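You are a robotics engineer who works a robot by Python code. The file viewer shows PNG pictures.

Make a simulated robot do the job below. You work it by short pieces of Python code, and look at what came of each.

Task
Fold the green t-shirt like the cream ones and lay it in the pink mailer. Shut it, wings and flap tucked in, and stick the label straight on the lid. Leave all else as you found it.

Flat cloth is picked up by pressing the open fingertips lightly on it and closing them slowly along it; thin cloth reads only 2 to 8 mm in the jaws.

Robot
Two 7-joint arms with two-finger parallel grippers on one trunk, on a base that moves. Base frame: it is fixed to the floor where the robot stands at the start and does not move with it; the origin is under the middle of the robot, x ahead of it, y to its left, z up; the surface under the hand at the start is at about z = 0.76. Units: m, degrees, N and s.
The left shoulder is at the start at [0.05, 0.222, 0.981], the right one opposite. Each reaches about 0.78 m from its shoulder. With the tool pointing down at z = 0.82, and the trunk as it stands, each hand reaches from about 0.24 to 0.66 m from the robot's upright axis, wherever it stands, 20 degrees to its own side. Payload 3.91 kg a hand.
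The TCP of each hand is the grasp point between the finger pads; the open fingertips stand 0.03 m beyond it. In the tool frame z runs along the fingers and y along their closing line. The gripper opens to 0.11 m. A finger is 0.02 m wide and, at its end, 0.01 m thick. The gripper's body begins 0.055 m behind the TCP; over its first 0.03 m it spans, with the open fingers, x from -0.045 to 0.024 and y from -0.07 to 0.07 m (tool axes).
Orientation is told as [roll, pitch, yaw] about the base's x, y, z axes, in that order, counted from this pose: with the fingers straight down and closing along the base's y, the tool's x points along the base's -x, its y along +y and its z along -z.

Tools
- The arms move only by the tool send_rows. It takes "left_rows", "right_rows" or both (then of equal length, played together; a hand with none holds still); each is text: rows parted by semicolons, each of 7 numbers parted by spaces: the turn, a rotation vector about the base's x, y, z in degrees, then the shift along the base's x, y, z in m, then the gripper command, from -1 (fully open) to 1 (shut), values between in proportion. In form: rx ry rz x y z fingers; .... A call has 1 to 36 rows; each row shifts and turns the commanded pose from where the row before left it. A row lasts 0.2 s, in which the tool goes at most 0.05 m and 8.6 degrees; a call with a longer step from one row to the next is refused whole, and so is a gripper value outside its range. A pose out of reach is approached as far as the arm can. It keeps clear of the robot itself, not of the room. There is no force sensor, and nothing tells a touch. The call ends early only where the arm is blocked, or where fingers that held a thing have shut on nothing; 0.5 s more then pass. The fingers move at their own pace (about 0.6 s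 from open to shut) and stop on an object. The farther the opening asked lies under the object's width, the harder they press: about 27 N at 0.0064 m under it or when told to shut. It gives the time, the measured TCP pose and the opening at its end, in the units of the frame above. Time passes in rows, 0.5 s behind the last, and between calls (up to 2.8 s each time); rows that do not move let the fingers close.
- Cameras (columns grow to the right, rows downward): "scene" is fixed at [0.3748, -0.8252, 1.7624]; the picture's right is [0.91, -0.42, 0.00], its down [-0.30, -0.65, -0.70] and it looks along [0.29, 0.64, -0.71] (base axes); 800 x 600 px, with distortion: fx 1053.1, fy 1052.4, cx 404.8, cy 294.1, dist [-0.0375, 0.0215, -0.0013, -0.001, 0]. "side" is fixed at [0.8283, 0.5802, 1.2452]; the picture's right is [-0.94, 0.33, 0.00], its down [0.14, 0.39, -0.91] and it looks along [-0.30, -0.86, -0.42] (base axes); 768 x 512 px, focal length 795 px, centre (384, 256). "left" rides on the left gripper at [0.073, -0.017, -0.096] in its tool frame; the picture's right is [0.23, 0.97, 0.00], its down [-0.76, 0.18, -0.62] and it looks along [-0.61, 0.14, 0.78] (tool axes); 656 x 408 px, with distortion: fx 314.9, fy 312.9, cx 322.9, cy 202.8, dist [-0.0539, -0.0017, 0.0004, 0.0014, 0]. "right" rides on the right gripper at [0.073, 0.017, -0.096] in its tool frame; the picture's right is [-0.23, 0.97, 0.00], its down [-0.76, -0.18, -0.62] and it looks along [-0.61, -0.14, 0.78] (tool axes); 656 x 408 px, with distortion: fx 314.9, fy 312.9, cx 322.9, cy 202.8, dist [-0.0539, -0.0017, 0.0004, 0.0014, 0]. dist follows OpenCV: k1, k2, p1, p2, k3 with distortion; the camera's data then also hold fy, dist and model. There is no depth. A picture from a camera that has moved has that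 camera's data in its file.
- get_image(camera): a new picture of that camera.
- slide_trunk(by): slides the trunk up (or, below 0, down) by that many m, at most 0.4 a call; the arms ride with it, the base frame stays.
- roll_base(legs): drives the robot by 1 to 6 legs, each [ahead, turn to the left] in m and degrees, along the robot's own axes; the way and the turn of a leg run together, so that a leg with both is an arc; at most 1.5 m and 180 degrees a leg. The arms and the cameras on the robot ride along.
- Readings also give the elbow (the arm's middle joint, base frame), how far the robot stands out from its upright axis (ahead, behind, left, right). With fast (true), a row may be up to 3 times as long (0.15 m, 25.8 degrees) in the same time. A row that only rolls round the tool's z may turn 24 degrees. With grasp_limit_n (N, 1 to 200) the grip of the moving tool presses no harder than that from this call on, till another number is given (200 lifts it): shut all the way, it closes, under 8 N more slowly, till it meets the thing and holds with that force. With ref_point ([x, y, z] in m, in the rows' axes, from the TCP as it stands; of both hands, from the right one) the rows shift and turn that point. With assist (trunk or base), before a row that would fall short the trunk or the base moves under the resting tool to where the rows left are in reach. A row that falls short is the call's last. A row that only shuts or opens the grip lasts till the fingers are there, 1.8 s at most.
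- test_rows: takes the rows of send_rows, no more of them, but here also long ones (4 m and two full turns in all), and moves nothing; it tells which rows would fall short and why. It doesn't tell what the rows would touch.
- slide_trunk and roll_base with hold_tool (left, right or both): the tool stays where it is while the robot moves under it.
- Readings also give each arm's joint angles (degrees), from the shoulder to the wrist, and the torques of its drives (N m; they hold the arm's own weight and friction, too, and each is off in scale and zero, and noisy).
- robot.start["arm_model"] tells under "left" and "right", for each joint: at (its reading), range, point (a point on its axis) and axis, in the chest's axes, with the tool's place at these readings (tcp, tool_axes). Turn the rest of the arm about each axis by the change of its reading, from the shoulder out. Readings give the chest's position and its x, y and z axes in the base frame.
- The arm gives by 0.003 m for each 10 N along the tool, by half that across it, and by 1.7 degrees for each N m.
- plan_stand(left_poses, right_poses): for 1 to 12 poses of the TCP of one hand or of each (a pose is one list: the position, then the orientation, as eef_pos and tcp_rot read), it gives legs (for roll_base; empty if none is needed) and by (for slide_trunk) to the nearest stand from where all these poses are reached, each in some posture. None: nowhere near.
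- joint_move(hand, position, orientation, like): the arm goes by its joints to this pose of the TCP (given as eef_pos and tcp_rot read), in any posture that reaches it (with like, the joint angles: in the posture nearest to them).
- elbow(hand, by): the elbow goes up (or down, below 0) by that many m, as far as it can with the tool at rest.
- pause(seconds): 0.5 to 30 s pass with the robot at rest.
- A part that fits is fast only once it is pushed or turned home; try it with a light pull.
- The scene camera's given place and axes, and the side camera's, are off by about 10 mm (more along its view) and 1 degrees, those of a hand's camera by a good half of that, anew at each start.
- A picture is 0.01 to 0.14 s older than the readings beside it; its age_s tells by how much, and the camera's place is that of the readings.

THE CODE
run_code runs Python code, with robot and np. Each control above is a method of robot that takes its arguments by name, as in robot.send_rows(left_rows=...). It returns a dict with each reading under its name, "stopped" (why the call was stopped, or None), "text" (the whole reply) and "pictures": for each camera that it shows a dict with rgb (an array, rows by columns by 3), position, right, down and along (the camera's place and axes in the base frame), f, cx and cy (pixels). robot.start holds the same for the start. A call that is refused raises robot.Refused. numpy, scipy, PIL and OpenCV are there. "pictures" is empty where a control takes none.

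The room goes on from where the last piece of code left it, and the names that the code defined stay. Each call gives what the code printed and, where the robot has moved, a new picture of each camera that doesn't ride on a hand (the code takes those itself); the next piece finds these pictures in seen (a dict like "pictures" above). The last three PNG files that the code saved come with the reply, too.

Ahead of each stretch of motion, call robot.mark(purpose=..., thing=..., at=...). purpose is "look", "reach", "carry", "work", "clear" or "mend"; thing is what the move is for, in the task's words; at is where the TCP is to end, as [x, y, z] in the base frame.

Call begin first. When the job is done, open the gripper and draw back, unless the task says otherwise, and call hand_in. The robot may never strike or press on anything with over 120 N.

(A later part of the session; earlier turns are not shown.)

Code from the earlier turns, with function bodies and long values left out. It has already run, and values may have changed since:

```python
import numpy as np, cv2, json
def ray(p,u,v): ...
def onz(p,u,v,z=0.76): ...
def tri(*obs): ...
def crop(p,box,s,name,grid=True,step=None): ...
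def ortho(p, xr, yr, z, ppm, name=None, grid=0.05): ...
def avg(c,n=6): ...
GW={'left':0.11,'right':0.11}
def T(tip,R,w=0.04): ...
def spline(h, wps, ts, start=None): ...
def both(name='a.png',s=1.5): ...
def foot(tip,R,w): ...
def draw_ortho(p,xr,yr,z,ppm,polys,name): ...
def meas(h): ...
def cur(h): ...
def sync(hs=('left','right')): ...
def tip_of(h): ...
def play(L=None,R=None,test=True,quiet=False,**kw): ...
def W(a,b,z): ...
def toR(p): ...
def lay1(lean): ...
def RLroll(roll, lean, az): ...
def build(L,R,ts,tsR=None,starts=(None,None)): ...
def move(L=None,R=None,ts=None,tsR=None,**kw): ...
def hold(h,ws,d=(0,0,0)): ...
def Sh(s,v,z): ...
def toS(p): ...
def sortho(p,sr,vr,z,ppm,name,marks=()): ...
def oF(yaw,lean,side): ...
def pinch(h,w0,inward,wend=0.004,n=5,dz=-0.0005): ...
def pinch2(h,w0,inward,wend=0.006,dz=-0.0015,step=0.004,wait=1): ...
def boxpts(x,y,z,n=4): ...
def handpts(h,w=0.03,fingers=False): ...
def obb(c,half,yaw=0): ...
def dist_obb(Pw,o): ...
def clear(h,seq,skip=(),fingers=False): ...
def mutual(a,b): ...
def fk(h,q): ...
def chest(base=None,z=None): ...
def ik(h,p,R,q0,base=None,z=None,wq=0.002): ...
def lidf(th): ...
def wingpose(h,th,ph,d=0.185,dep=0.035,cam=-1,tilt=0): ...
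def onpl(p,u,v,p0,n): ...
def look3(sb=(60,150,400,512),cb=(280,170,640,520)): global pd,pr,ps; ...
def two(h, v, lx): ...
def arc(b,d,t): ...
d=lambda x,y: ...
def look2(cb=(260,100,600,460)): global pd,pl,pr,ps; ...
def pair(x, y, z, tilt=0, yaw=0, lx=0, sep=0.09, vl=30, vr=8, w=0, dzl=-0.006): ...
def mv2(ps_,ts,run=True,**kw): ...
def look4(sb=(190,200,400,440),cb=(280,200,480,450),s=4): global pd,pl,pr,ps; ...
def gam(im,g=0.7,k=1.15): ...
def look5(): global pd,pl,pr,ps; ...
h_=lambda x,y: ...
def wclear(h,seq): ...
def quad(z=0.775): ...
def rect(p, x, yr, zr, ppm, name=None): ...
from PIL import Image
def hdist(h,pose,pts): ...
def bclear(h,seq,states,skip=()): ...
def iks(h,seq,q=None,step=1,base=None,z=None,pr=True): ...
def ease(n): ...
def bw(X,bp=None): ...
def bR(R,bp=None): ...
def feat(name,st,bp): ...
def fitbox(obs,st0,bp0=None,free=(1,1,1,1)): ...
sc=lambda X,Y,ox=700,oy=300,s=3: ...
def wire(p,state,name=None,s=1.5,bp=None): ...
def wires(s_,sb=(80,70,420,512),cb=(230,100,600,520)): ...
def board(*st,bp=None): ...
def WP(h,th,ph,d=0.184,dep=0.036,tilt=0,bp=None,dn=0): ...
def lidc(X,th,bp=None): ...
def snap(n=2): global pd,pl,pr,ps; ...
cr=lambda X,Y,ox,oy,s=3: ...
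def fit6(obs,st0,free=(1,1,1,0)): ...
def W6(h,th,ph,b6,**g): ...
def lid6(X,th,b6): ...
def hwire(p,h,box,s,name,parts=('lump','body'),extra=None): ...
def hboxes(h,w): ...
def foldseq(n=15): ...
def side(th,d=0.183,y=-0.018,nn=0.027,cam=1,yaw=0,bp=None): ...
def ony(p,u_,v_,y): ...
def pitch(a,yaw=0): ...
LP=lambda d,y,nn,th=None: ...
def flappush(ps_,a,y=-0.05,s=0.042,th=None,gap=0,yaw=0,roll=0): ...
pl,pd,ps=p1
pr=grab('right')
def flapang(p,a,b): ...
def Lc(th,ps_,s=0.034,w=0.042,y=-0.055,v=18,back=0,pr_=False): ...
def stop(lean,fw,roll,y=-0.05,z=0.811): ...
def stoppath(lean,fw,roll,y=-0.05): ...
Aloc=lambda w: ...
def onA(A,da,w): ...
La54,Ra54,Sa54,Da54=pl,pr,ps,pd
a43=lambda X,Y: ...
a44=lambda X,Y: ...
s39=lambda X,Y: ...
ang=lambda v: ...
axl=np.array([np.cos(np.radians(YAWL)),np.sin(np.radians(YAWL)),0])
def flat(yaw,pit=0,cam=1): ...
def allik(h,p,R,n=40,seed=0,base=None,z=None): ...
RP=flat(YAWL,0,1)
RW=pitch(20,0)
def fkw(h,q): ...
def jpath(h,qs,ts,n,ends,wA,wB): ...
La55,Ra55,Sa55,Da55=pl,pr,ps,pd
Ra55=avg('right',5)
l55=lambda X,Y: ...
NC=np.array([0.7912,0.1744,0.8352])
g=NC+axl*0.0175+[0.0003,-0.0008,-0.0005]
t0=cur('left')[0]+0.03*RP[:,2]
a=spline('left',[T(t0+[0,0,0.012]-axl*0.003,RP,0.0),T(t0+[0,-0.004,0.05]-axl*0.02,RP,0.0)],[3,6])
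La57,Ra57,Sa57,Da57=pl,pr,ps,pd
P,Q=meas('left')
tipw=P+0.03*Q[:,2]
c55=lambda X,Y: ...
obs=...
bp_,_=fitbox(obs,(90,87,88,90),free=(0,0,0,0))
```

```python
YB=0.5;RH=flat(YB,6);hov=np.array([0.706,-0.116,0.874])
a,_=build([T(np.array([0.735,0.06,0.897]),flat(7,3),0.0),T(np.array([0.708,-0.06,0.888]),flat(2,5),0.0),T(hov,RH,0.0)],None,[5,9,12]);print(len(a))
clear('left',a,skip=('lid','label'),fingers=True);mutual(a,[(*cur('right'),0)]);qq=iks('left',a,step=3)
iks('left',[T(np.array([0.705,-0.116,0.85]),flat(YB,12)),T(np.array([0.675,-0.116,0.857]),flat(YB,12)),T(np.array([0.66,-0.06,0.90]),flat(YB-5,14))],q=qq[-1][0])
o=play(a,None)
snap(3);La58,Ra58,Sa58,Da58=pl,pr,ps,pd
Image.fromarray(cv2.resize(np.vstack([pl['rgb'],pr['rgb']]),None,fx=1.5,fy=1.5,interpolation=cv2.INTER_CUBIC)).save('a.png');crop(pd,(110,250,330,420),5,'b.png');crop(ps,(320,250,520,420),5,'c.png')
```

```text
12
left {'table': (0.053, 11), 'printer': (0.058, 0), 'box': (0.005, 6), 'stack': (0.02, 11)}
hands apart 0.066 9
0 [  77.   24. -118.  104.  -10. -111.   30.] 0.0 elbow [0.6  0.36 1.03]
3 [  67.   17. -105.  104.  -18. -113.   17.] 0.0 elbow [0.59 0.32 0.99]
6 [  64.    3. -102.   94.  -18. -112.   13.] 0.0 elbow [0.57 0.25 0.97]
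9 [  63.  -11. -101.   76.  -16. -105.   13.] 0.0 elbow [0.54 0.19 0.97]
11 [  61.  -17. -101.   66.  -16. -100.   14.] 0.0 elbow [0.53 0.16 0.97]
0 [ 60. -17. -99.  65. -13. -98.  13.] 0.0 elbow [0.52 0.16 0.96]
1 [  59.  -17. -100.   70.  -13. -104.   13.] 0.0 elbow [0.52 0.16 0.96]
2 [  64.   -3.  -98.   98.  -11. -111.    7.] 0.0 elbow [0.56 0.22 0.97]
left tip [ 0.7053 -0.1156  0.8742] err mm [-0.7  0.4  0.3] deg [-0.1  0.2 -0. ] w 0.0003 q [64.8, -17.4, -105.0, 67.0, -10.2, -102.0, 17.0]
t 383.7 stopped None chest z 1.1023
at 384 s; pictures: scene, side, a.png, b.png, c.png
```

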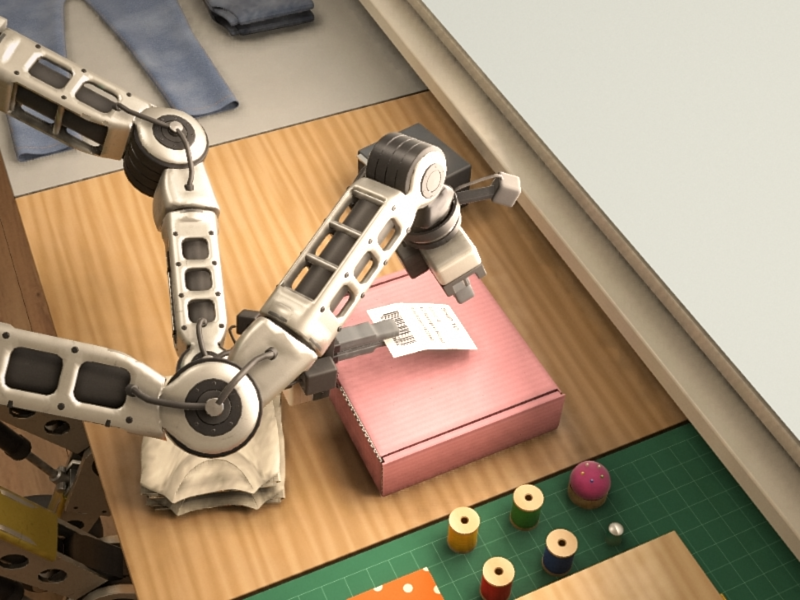

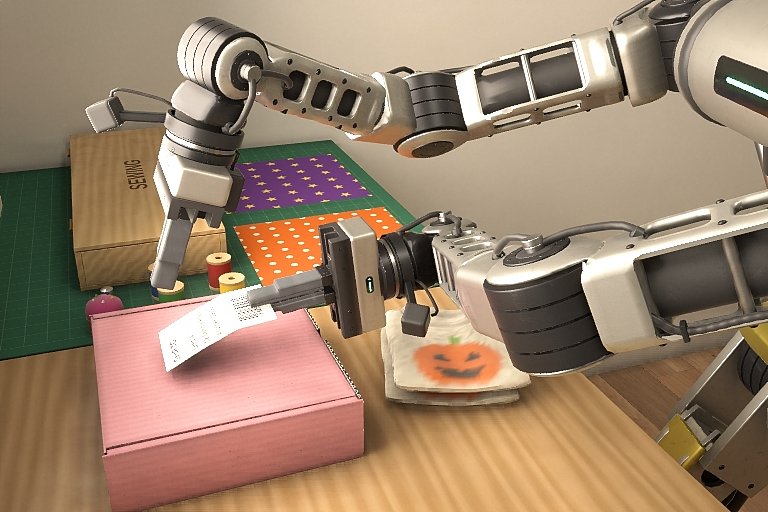

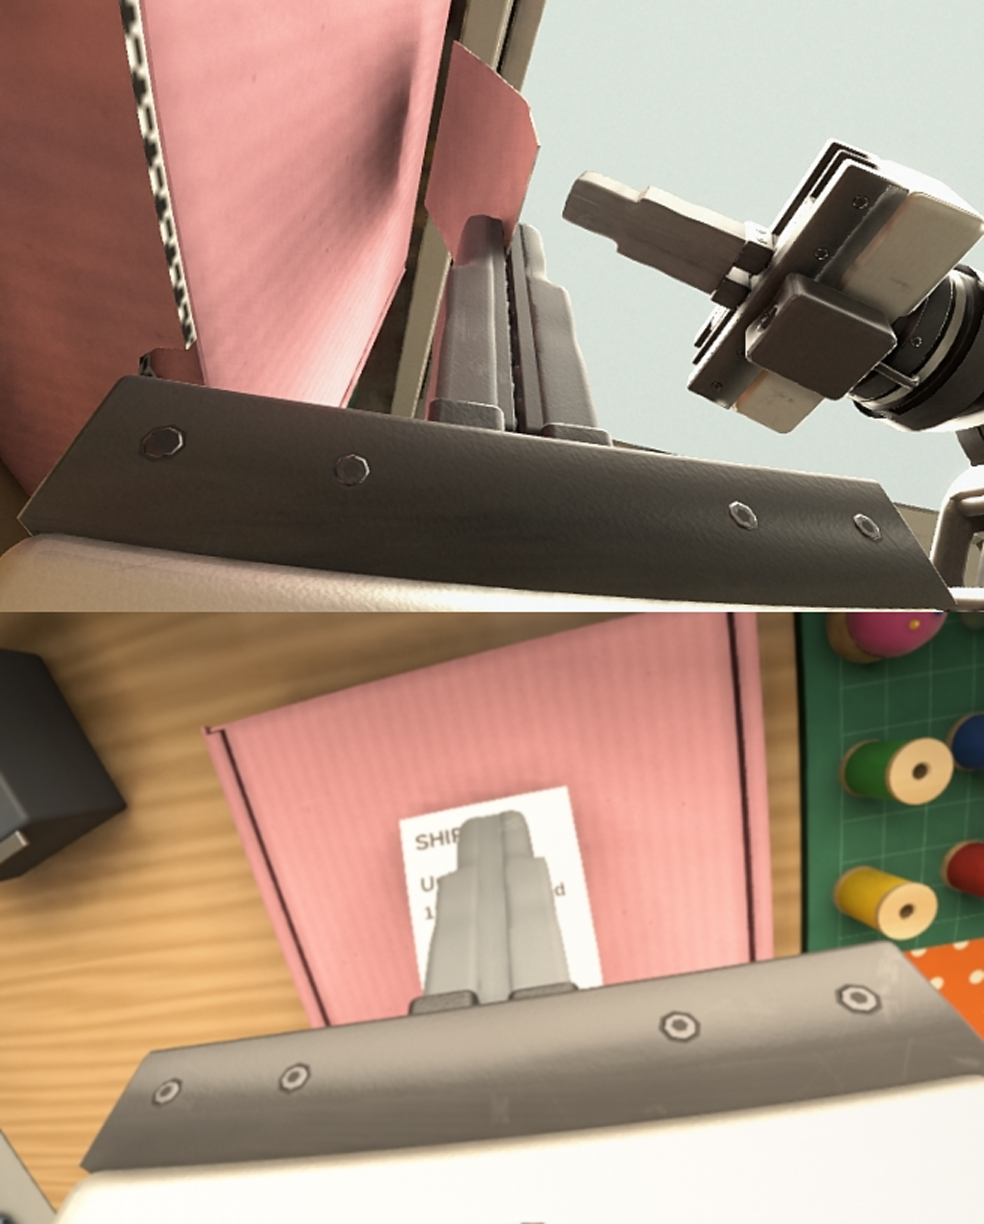

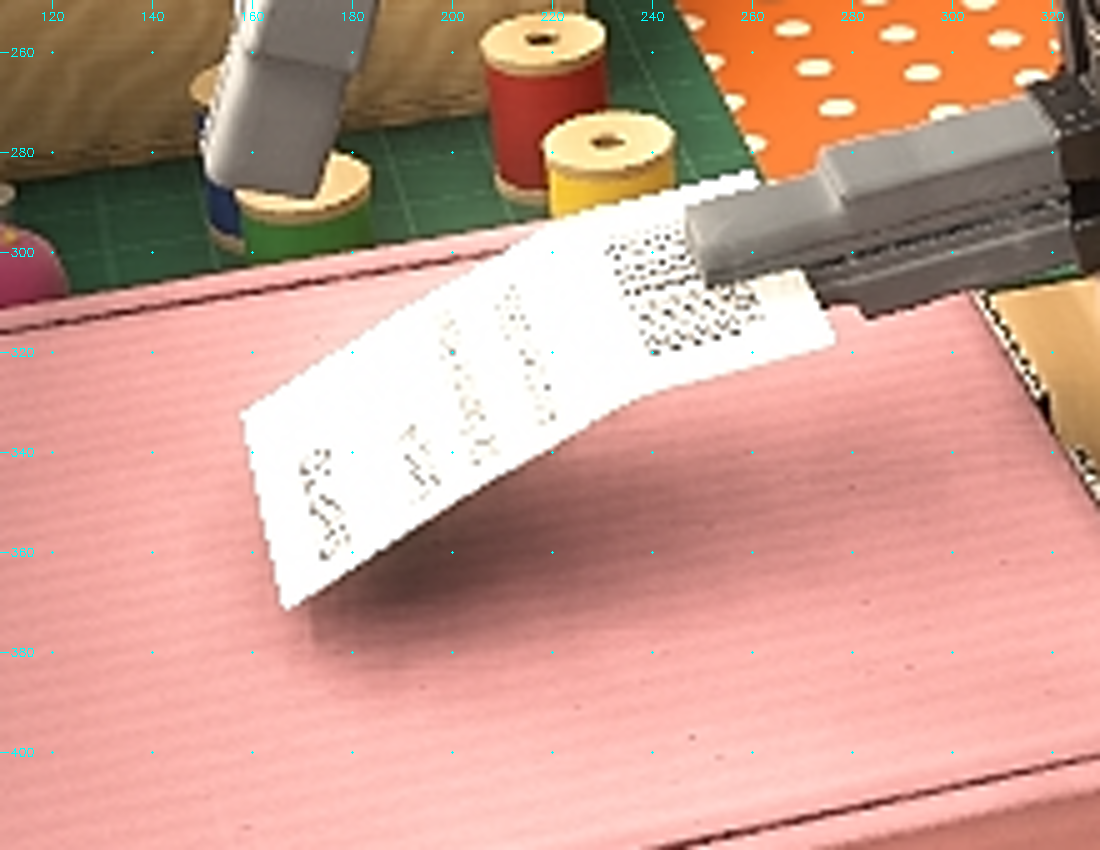

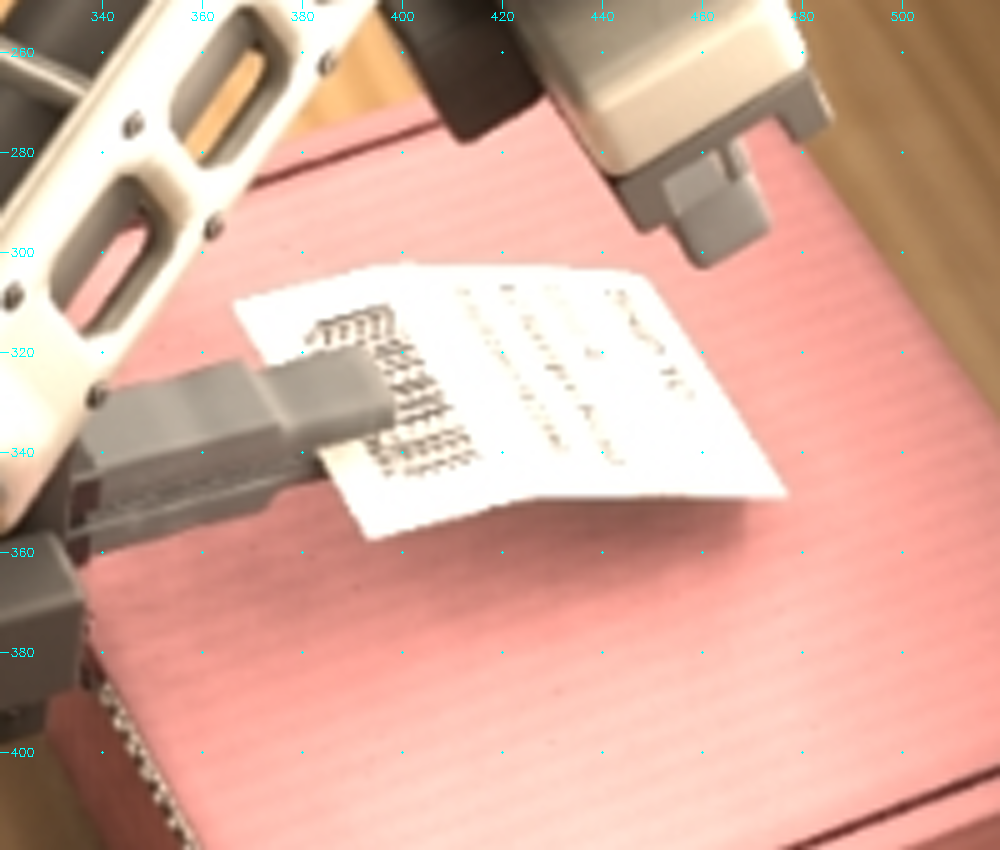

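```python
d58=lambda X,Y:(Da58,*cr(X,Y,110,250,5));s58=lambda X,Y:(Sa58,*cr(X,Y,320,250,5));r58=lambda X,Y:(Ra58,*cr(X,Y-612,0,0,1.5))
C={}
for nm,ob in(('nR',[d58(754,170),s58(369,542)]),('nL',[d58(837,341),s58(233,303)]),('fR',[d58(240,415),s58(790,498)]),('fL',[d58(286,610),s58(646,273)]),('kR',[d58(545,223),s58(530,497)]),('kL',[d58(632,401),s58(388,265)])):
    r=tri(*ob);C[nm]=r[0];print(nm,r)
print('yaw long',ang(C['fR']-C['nR']),ang(C['fL']-C['nL']),'short',ang(C['nL']-C['nR'])-90,ang(C['fL']-C['fR'])-90)
print('len',np.linalg.norm(C['nR']-C['kR']),np.linalg.norm(C['fR']-C['kR']))
zf=(C['fR'][2]+C['fL'][2])/2
A=onz(Ra58,*r58(400,821)[1:],zf);B=onz(Ra58,*r58(567,786)[1:],zf);print('right cam far edge',A,B,ang(A-B)-90)
A=onz(Ra58,*r58(240,727)[1:],0.8255);B=onz(Ra58,*r58(640,615)[1:],0.8255);print('right cam hinge',A,B,ang(A-B)-90)
A=onz(Ra58,*r58(226,735)[1:],0.825);B=onz(Ra58,*r58(323,1020)[1:],0.825);print('left gap',A,B,ang(A-B))
A=onz(Ra58,*r58(731,616)[1:],0.825);B=onz(Ra58,*r58(753,958)[1:],0.825);print('right gap',A,B,ang(A-B))
```

```text
nR (array([ 0.6868, -0.1536,  0.8736]), [0.0001, 0.0001])
nL (array([ 0.6875, -0.0768,  0.8737]), [0.0001, 0.0001])
fR (array([ 0.7943, -0.1529,  0.8365]), [0.0004, 0.0004])
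fL (array([ 0.7944, -0.0766,  0.8368]), [0.0002, 0.0002])
kR (array([ 0.7285, -0.1527,  0.8687]), [0.002, 0.002])
kL (array([ 0.727 , -0.076 ,  0.8686]), [0.0004, 0.0004])
yaw long 0.380840440541864 0.1082878326979266 short -0.5393947135135306 -0.08740246767273163
len 0.04206922861859959 0.07317382195496286
right cam far edge [ 0.7891 -0.0774  0.8366] [ 0.7893 -0.1532  0.8366] 0.1528720807256576
right cam hinge [ 0.8468 -0.0104  0.8255] [ 0.8514 -0.1944  0.8255] 1.443106784400058
left gap [ 0.8451 -0.0019  0.825 ] [ 0.6887 -0.0007  0.825 ] -0.44331688977692796
right gap [ 0.8439 -0.231   0.825 ] [ 0.687  -0.2329  0.825 ] 0.6919002557454661
at 384 s; pictures: none, as the robot has not moved
```

```python
YB=0.75;y_=-0.1168
a=spline('left',[T(np.array([0.7105,y_,0.865]),flat(YB,7.5),0),T(np.array([0.708,y_,0.855]),flat(YB,10.5),0),T(np.array([0.7055,y_,0.846]),flat(YB,14),0)],[2,4,6])
clear('left',a,skip=('lid','label','printer'),fingers=True)
b=spline('right',[T(np.array([0.790,-0.121,0.885]),RW,0),T(np.array([0.7935,-0.1168,0.848]),RW,0),T(np.array([0.794,-0.1168,0.832]),RW,0),T(np.array([0.794,-0.1168,0.8262]),RW,0)],[3,6,8,10])
mutual(a,b)
robot.mark(purpose='carry',thing='label',at=[float(x) for x in a[-1][0]])
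o=play(a,b)
snap(3);La59,Ra59,Sa59,Da59=pl,pr,ps,pd
Image.fromarray(cv2.resize(np.vstack([pl['rgb'],pr['rgb']]),None,fx=1.5,fy=1.5,interpolation=cv2.INTER_CUBIC)).save('a.png');crop(pd,(110,280,330,430),5,'b.png')
```

```text
left {'table': (0.038, 5), 'box': (0.01, 5), 'stack': (0.013, 4)}
hands apart 0.042 9
left tip [ 0.7058 -0.1165  0.8461] err mm [ 0.3  0.4 -0.1] deg [ 0.1 -0.3 -0.3] w 0.0003 q [62.8, -17.0, -101.9, 66.0, -6.5, -98.5, 15.7]
right tip [ 0.7939 -0.1161  0.8293] err mm [-0.2  0.7  3.1] deg [ 0.  -0.2  0.2] w 0.0 q [63.5, 14.3, -54.9, 67.3, -134.3, 84.9, 26.6]
t 385.8 stopped None chest z 1.1023
at 386 s; pictures: scene, side, a.png, b.png
```

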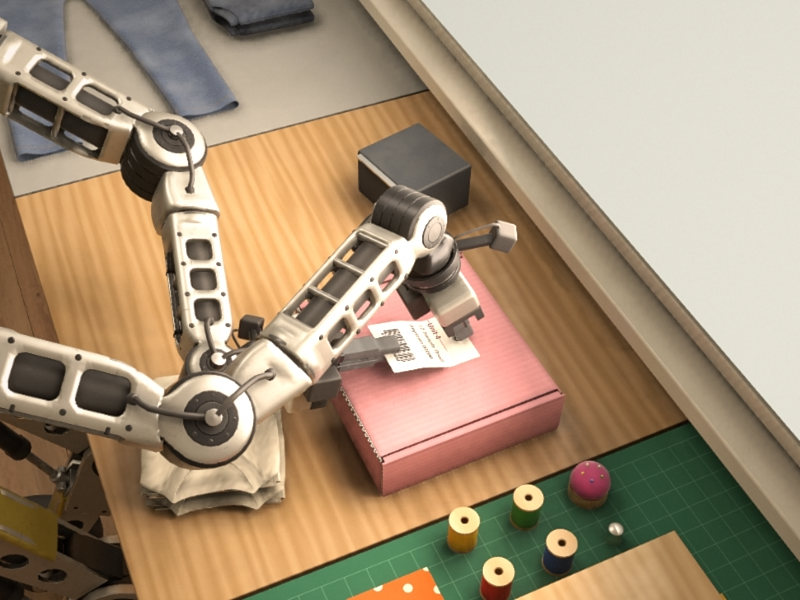

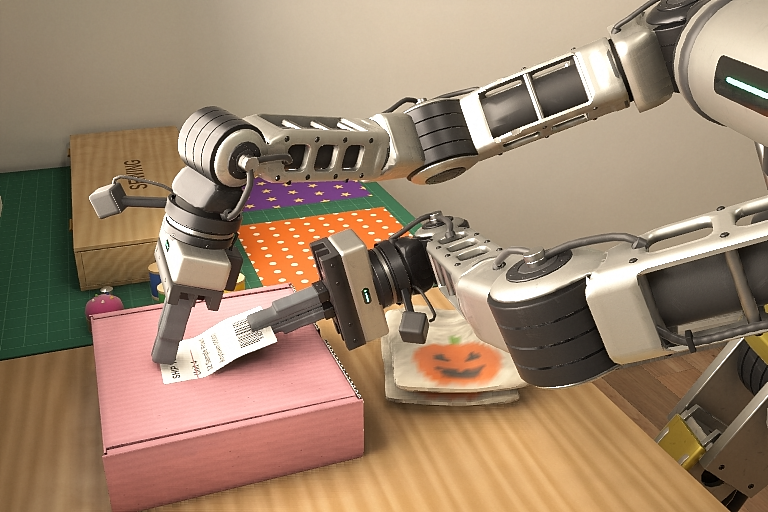

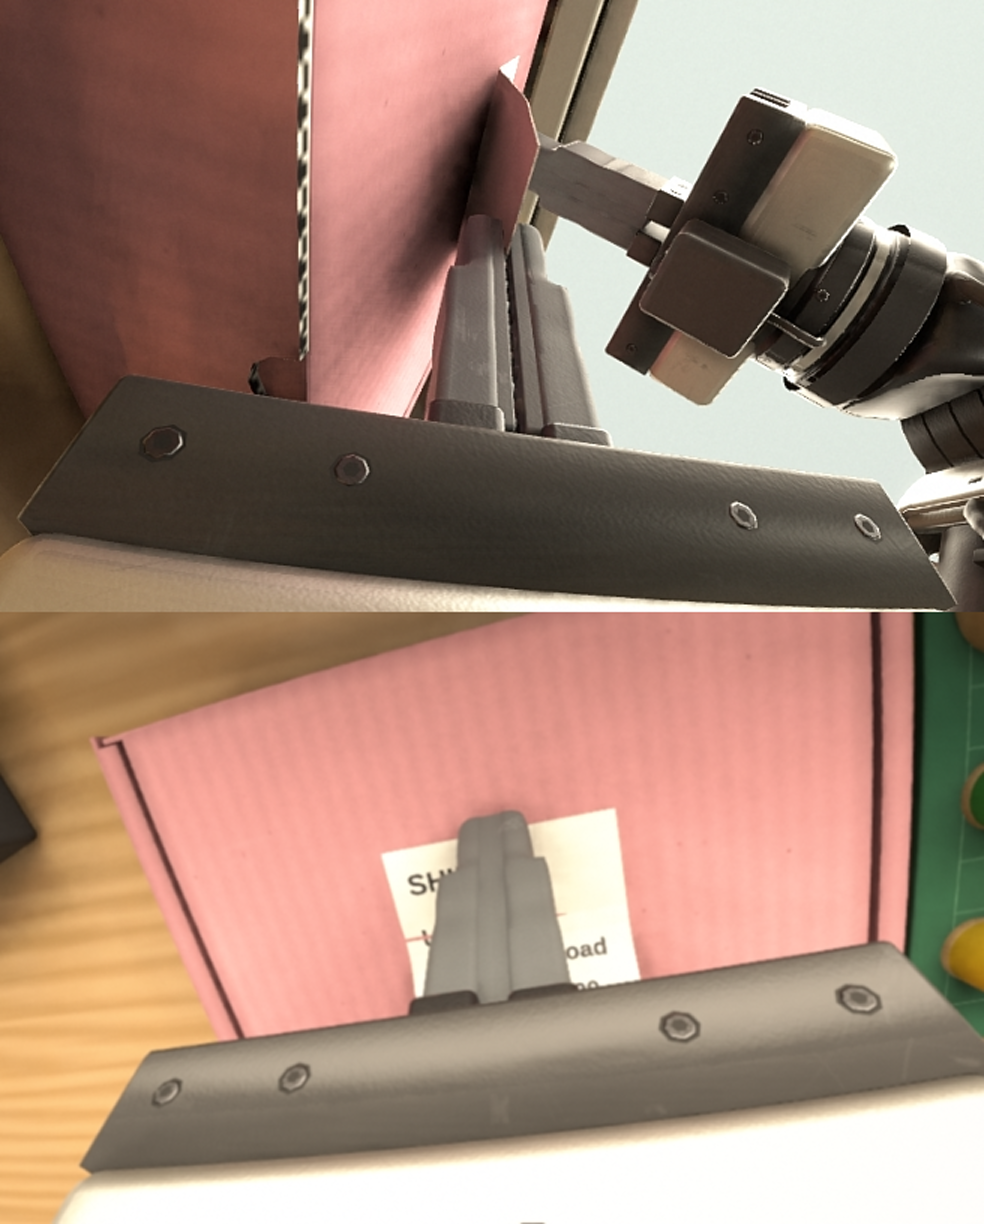

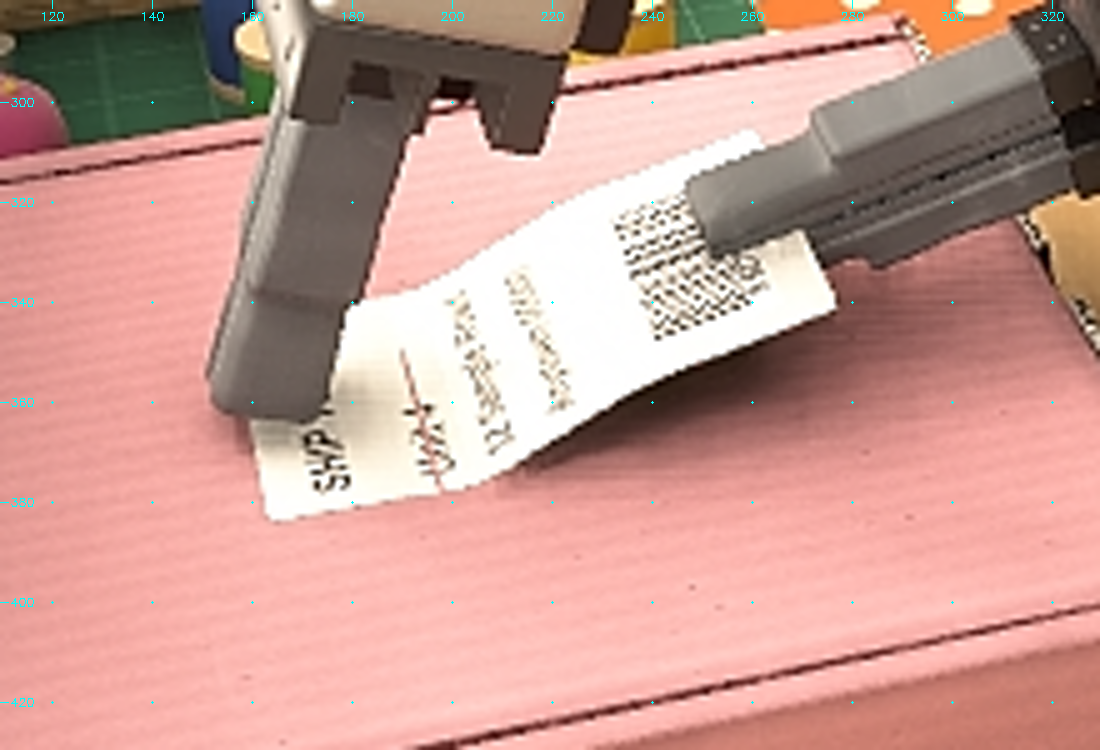

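```python
p0,Q0=cur('left');t0=p0+0.03*Q0[:,2]
robot.mark(purpose='clear',thing='label',at=[0.60,0.12,0.98])
a=[(p0+[0,0,0.0],Q0,0.012)]
gw=GW['left'];GW['left']=0.012
a+=spline('left',[T(t0-Q0[:,2]*0.024+[0,0,0.0],Q0,0.012),T(t0-Q0[:,2]*0.04+[0,0.008,0.008],flat(-2,15),0.016)],[3,5]);GW['left']=gw
clear('left',a,skip=('lid','label','printer'),fingers=True)
o=play(a,None)
snap(2);La60,Ra60,Sa60,Da60=pl,pr,ps,pd
crop(pd,(110,280,330,430),5,'b.png');Image.fromarray(cv2.resize(pl['rgb'],None,fx=1.5,fy=1.5,interpolation=cv2.INTER_CUBIC)).save('a.png')
```

```text
left {'table': (0.038, 0), 'box': (0.004, 0), 'stack': (0.011, 1)}
left tip [ 0.6664 -0.1081  0.8643] err mm [-0.3  1.2  0.6] deg [-0.  -0.2  0.1] w 0.0163 q [64.3, -14.4, -102.2, 79.1, -5.1, -106.3, 14.7]
t 388.0 stopped None chest z 1.1023
at 388 s; pictures: scene, side, b.png, a.png
```

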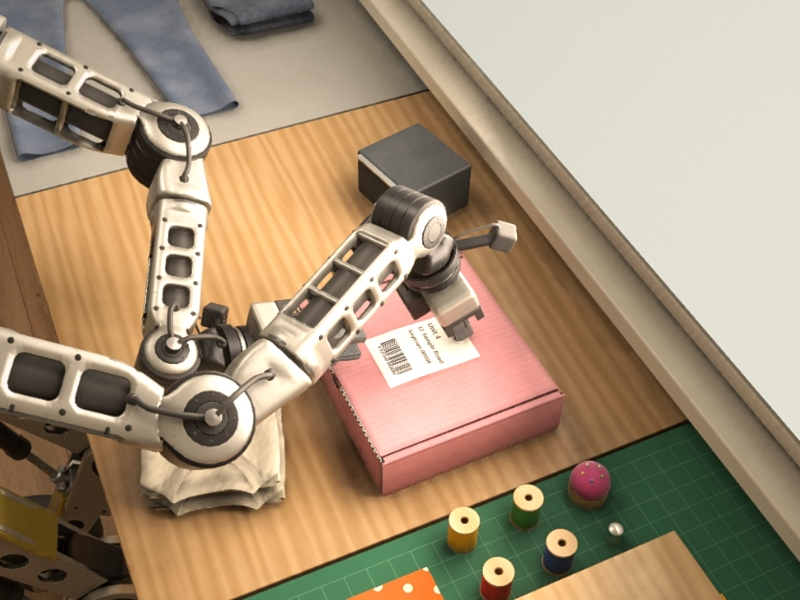

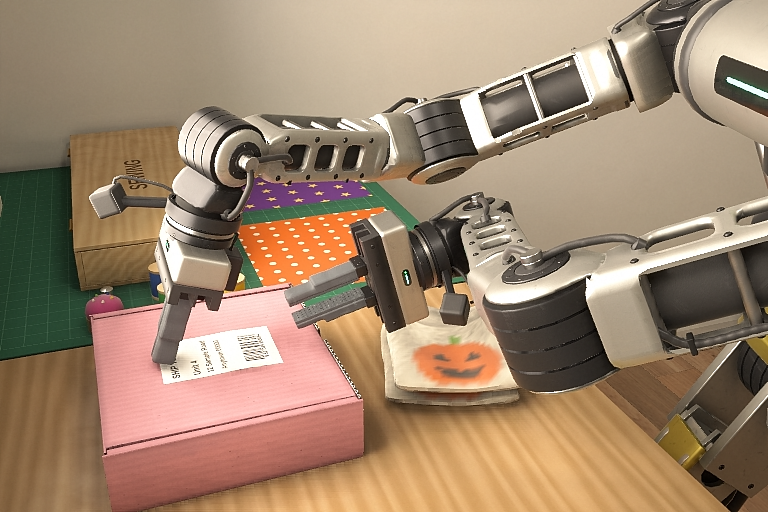

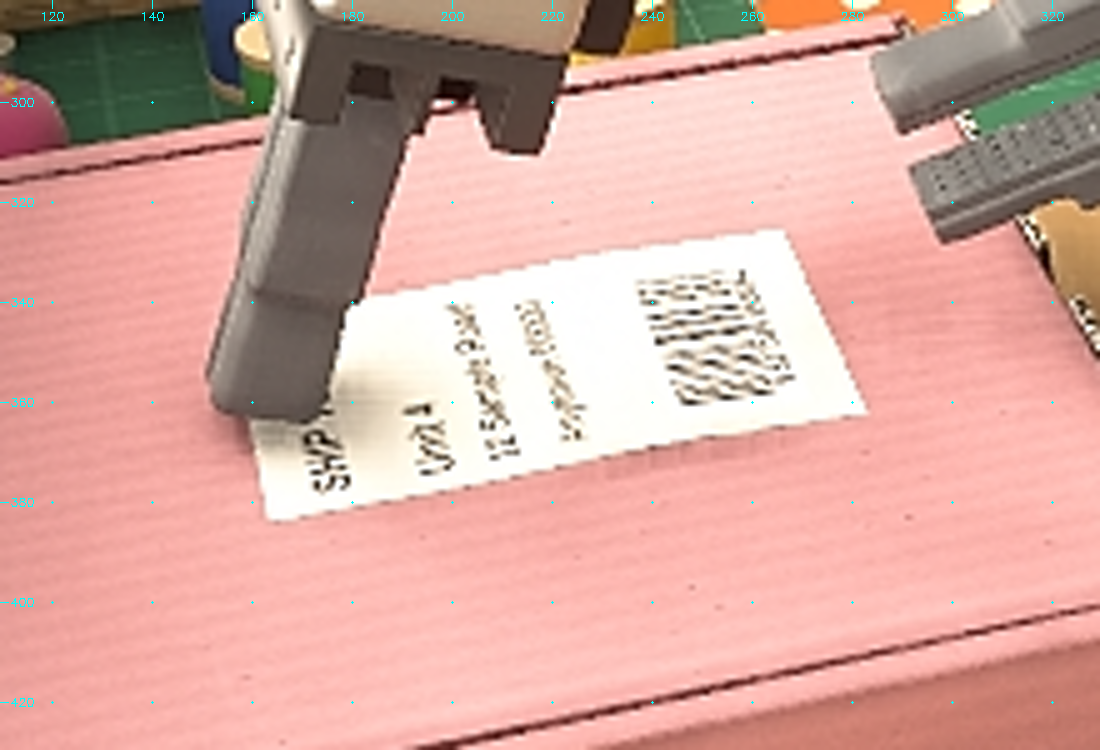

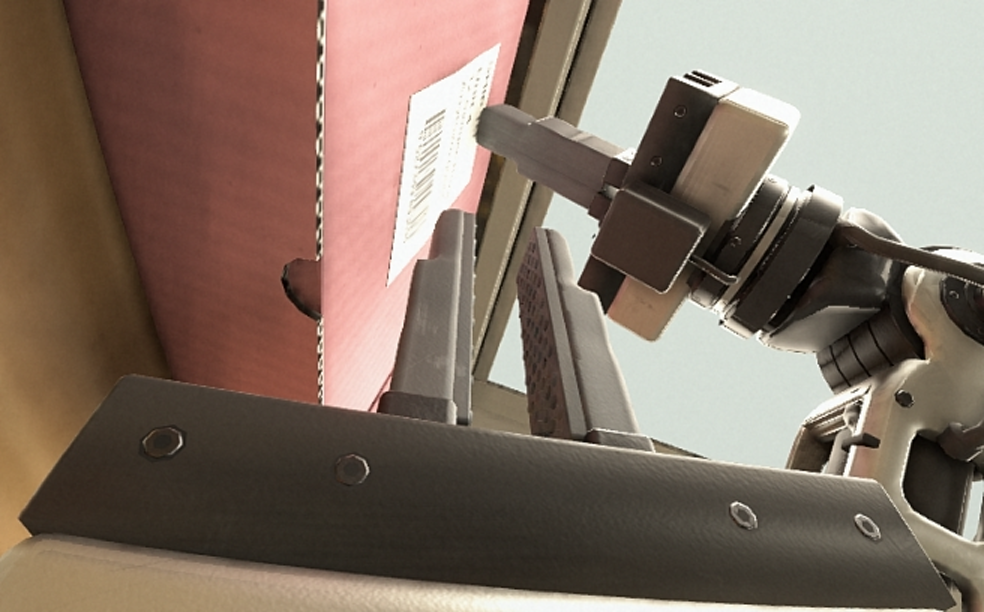

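```python
a,_=build([T(np.array([0.66,-0.03,0.90]),flat(-10,20),0.03),T(np.array([0.64,0.10,0.95]),flat(-22,32),0.06),T(np.array([0.62,0.20,0.98]),flat(-28,42),0.09)],None,[3,7,11]);print(len(a))
clear('left',a,skip=('lid','label'),fingers=True);iks('left',a,step=3)
y_=-0.1165;W_=0.028
pts_=[(0.7935,0.832,0),(0.788,0.841,0.008),(0.770,0.843,0.02),(0.753,0.839,W_),(0.7485,0.831,W_),(0.7485,0.8256,W_),(0.7485,0.8256,W_),(0.7485,0.8256,W_),(0.748,0.832,W_),(0.742,0.840,W_),(0.728,0.842,W_),(0.714,0.838,W_),(0.7095,0.830,W_),(0.7095,0.825,W_),(0.7095,0.825,W_)]
b=[T(np.array([x,y_,z]),RW,w) for x,z,w in pts_]
mutual(a,b)
robot.mark(purpose='work',thing='label',at=[float(x) for x in b[-1][0]])
o=play(a,b)
snap(2);La61,Ra61,Sa61,Da61=pl,pr,ps,pd
crop(pd,(80,260,400,512),3.5,'b.png');Image.fromarray(cv2.resize(pr['rgb'],None,fx=1.5,fy=1.5,interpolation=cv2.INTER_CUBIC)).save('a.png')
```

```text
11
left {'table': (0.068, 0), 'printer': (0.215, 4), 'box': (0.027, 0), 'stack': (0.031, 0)}
0 [  66.  -10. -101.   87.   -4. -107.   13.] 0.0 elbow [0.55 0.19 0.98]
3 [  72.   13.  -97.  120.    3. -108.    8.] 0.0 elbow [0.6  0.3  1.01]
6 [  52.   31.  -64.  142.   12. -107.  -23.] 8.9 elbow [0.55 0.4  0.95]
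9 [ 88.  63. -74. 142.  70. -82. -26.] 33.3 elbow [0.52 0.53 1.1 ]
10 [ 90.  68. -74. 142.  75. -78. -31.] 33.4 elbow [0.5  0.55 1.11]
hands apart 0.044 3
Traceback (most recent call last):
  File "code200", line 8, in <module>
    o=play(a,b)
  File "code20", line 19, in play
    if 'every row is in reach' not in t_: raise ValueError(t_)
                                          ^^^^^^^^^^^^^^^^^^^^
ValueError: left hand would fall short: row 7, 8, 9, 10, 11 (row 7: joint 4 at its end (1 is at the shoulder); short by 0.008 m and 1.0 degrees; the last pose is in reach with the trunk moved by -0.15 m; with assist the robot looks for a place from which the rows are in reach)
at 388 s; pictures: scene, side
```

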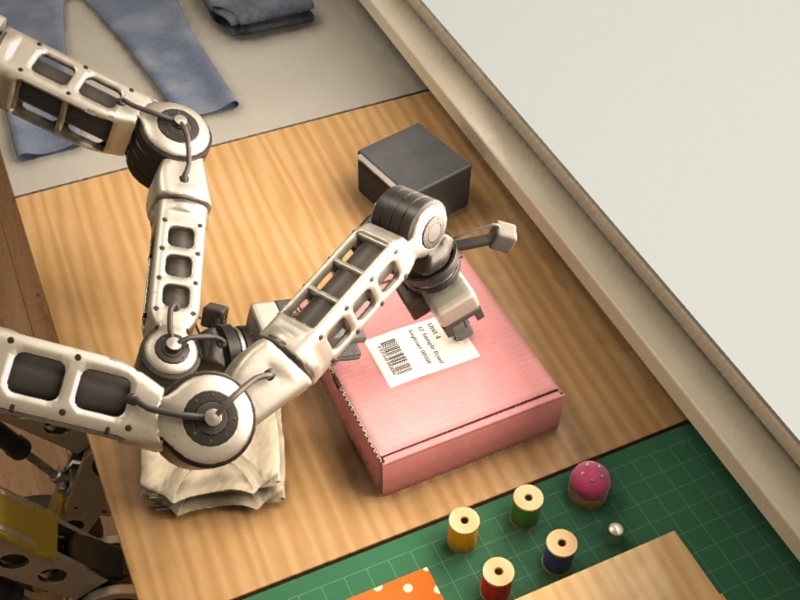

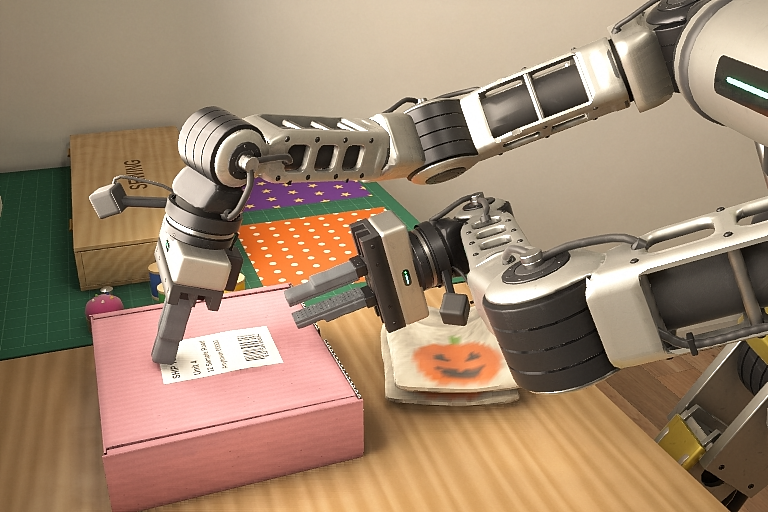

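```python
a,_=build([T(np.array([0.665,-0.03,0.90]),flat(-10,21),0.03),T(np.array([0.68,0.07,0.935]),flat(-22,35),0.06),T(np.array([0.69,0.14,0.945]),flat(-30,46),0.09)],None,[3,7,10]);print(len(a))
clear('left',a,skip=('lid','label'),fingers=True);iks('left',a,step=3);mutual(a,b)
robot.mark(purpose='work',thing='label',at=[float(x) for x in b[-1][0]])
o=play(a,b)
snap(2);La61,Ra61,Sa61,Da61=pl,pr,ps,pd
crop(pd,(80,260,400,512),3.5,'b.png');Image.fromarray(cv2.resize(pr['rgb'],None,fx=1.5,fy=1.5,interpolation=cv2.INTER_CUBIC)).save('a.png')
```

```text
10
left {'table': (0.069, 0), 'printer': (0.171, 9), 'box': (0.027, 0), 'stack': (0.031, 0)}
0 [  66.  -10. -101.   87.   -4. -107.   13.] 0.0 elbow [0.55 0.19 0.98]
3 [  72.   13.  -96.  118.    5. -105.    7.] 0.0 elbow [0.6  0.3  1.01]
6 [ 77.  36. -87. 133.  24. -90.  -5.] 0.0 elbow [0.59 0.42 1.05]
9 [ 81.  55. -80. 134.  49. -75. -25.] 0.0 elbow [0.55 0.5  1.08]
hands apart 0.033 3
left tip [0.6897 0.1407 0.9452] err mm [-0.5  0.7  0. ] deg [-0.3 -0.3  0.3] w 0.0903 q [80.9, 55.9, -80.2, 135.1, 48.1, -75.0, -23.9]
right tip [ 0.7096 -0.1161  0.827 ] err mm [-0.1  0.4  1.9] deg [ 0.  -0.4  0.2] w 0.0286 q [53.9, 25.7, -53.3, 94.8, -135.0, 92.6, 36.9]
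t 391.4 stopped None chest z 1.1028
at 391 s; pictures: scene, side, b.png, a.png
```

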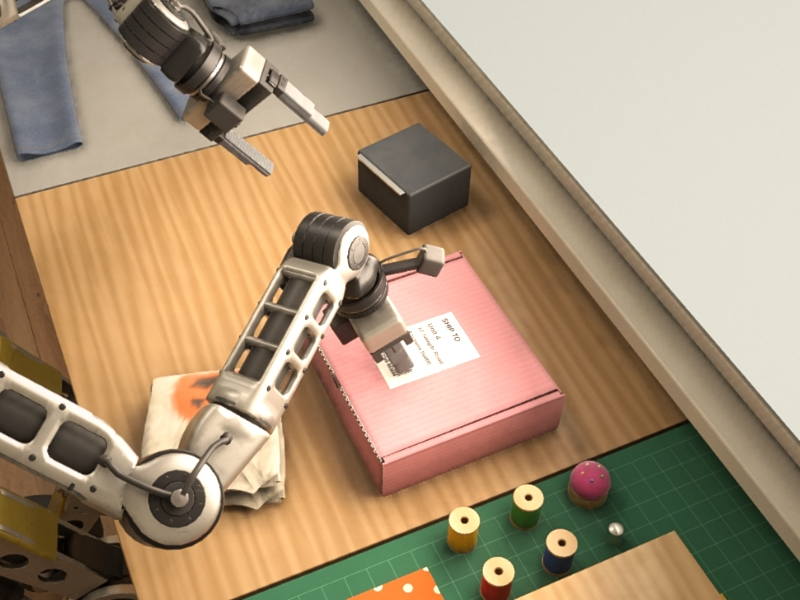

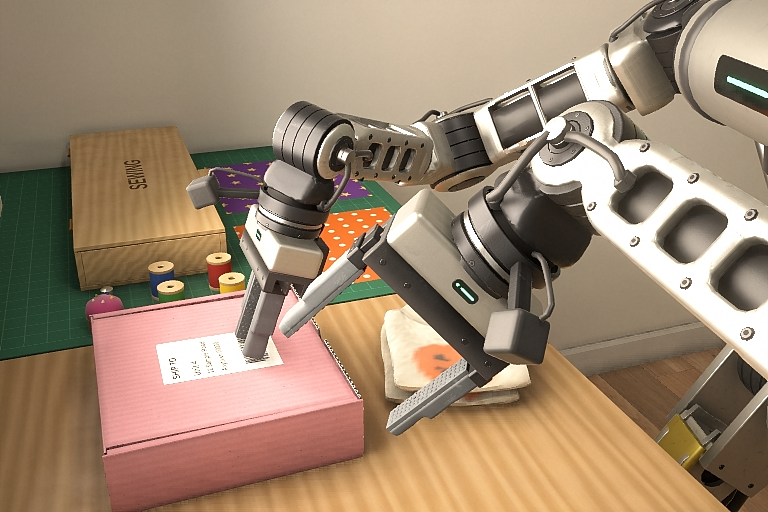

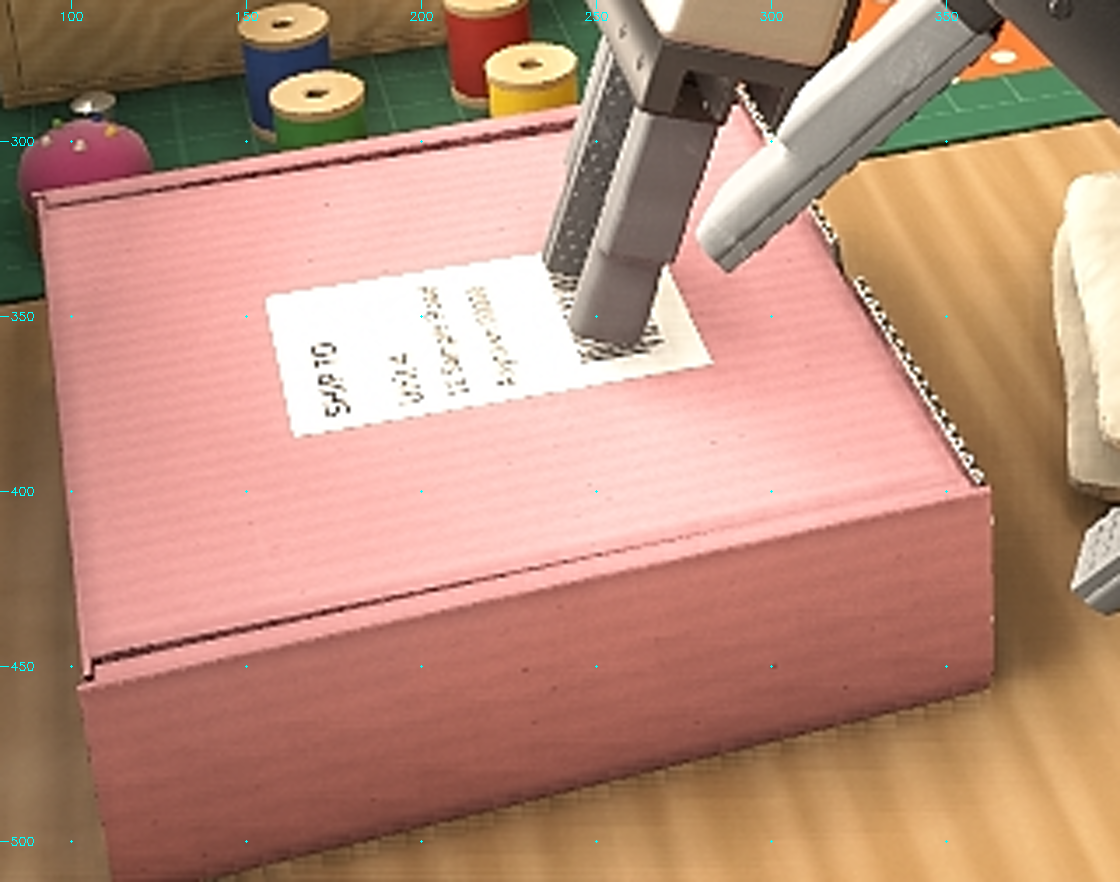

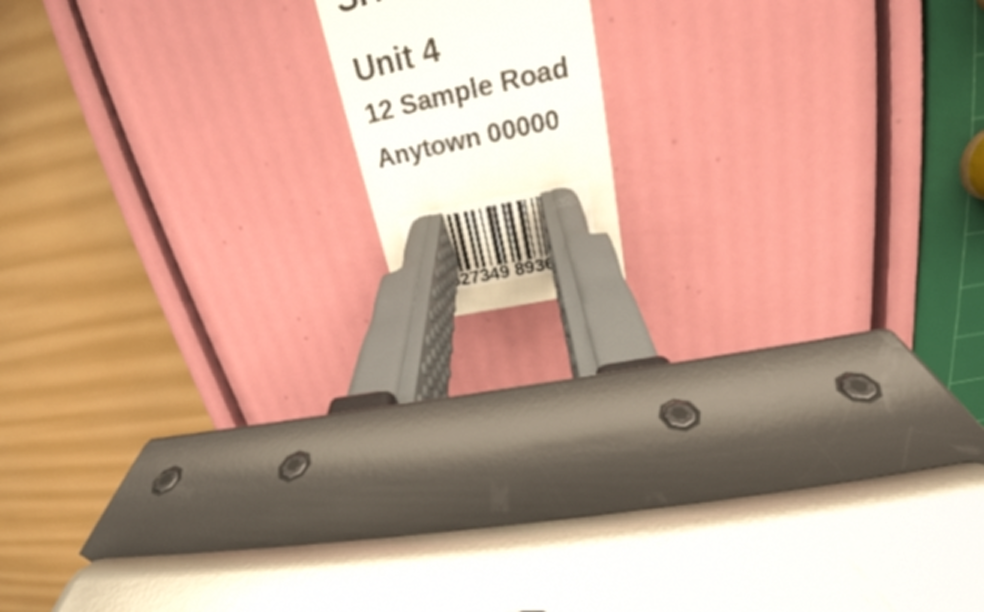

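```python
_,b=build(None,[T(np.array([0.706,-0.118,0.86]),RW,0.035),T(np.array([0.66,-0.20,0.93]),pitch(24,0),0.065),T(np.array([0.60,-0.29,0.97]),pitch(26,-3),0.09)],[2,6,10]);print(len(b))
clear('right',b,skip=('lid','label'),fingers=True);iks('right',b,step=3)
robot.mark(purpose='clear',thing='label and pink mailer',at=[float(x) for x in b[-1][0]])
o=play(None,b)
snap(4);La62,Ra62,Sa62,Da62=pl,pr,ps,pd
ortho(ps,(0.60,0.89),(-0.27,0.04),0.8245,3000,'a.png',0.02);crop(pd,(80,260,400,512),3.5,'b.png');Image.fromarray(cv2.resize(np.vstack([pl['rgb'],pr['rgb']]),None,fx=1.5,fy=1.5,interpolation=cv2.INTER_CUBIC)).save('c.png')
```

```text
10
right {'table': (0.076, 0), 'printer': (0.232, 0), 'box': (0.011, 0), 'stack': (0.131, 0)}
0 [  55.   26.  -53.   95. -134.   95.   37.] 0.0 elbow [ 0.41 -0.28  0.96]
3 [  58.   32.  -47.  103. -128.  101.   37.] 0.0 elbow [ 0.4  -0.31  0.98]
6 [  56.   47.  -37.  112. -119.  102.   33.] 0.0 elbow [ 0.34 -0.36  1.  ]
9 [  51.   60.  -27.  116. -110.   99.   28.] 0.0 elbow [ 0.28 -0.39  1.02]
right tip [ 0.6003 -0.2896  0.9705] err mm [0.2 0.2 0.4] deg [ 0.3 -0.1  0.2] w 0.0903 q [50.7, 60.5, -27.4, 116.1, -109.8, 99.0, 28.2]
t 393.8 stopped None chest z 1.1025
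at 394 s; pictures: scene, side, a.png, b.png, c.png
```

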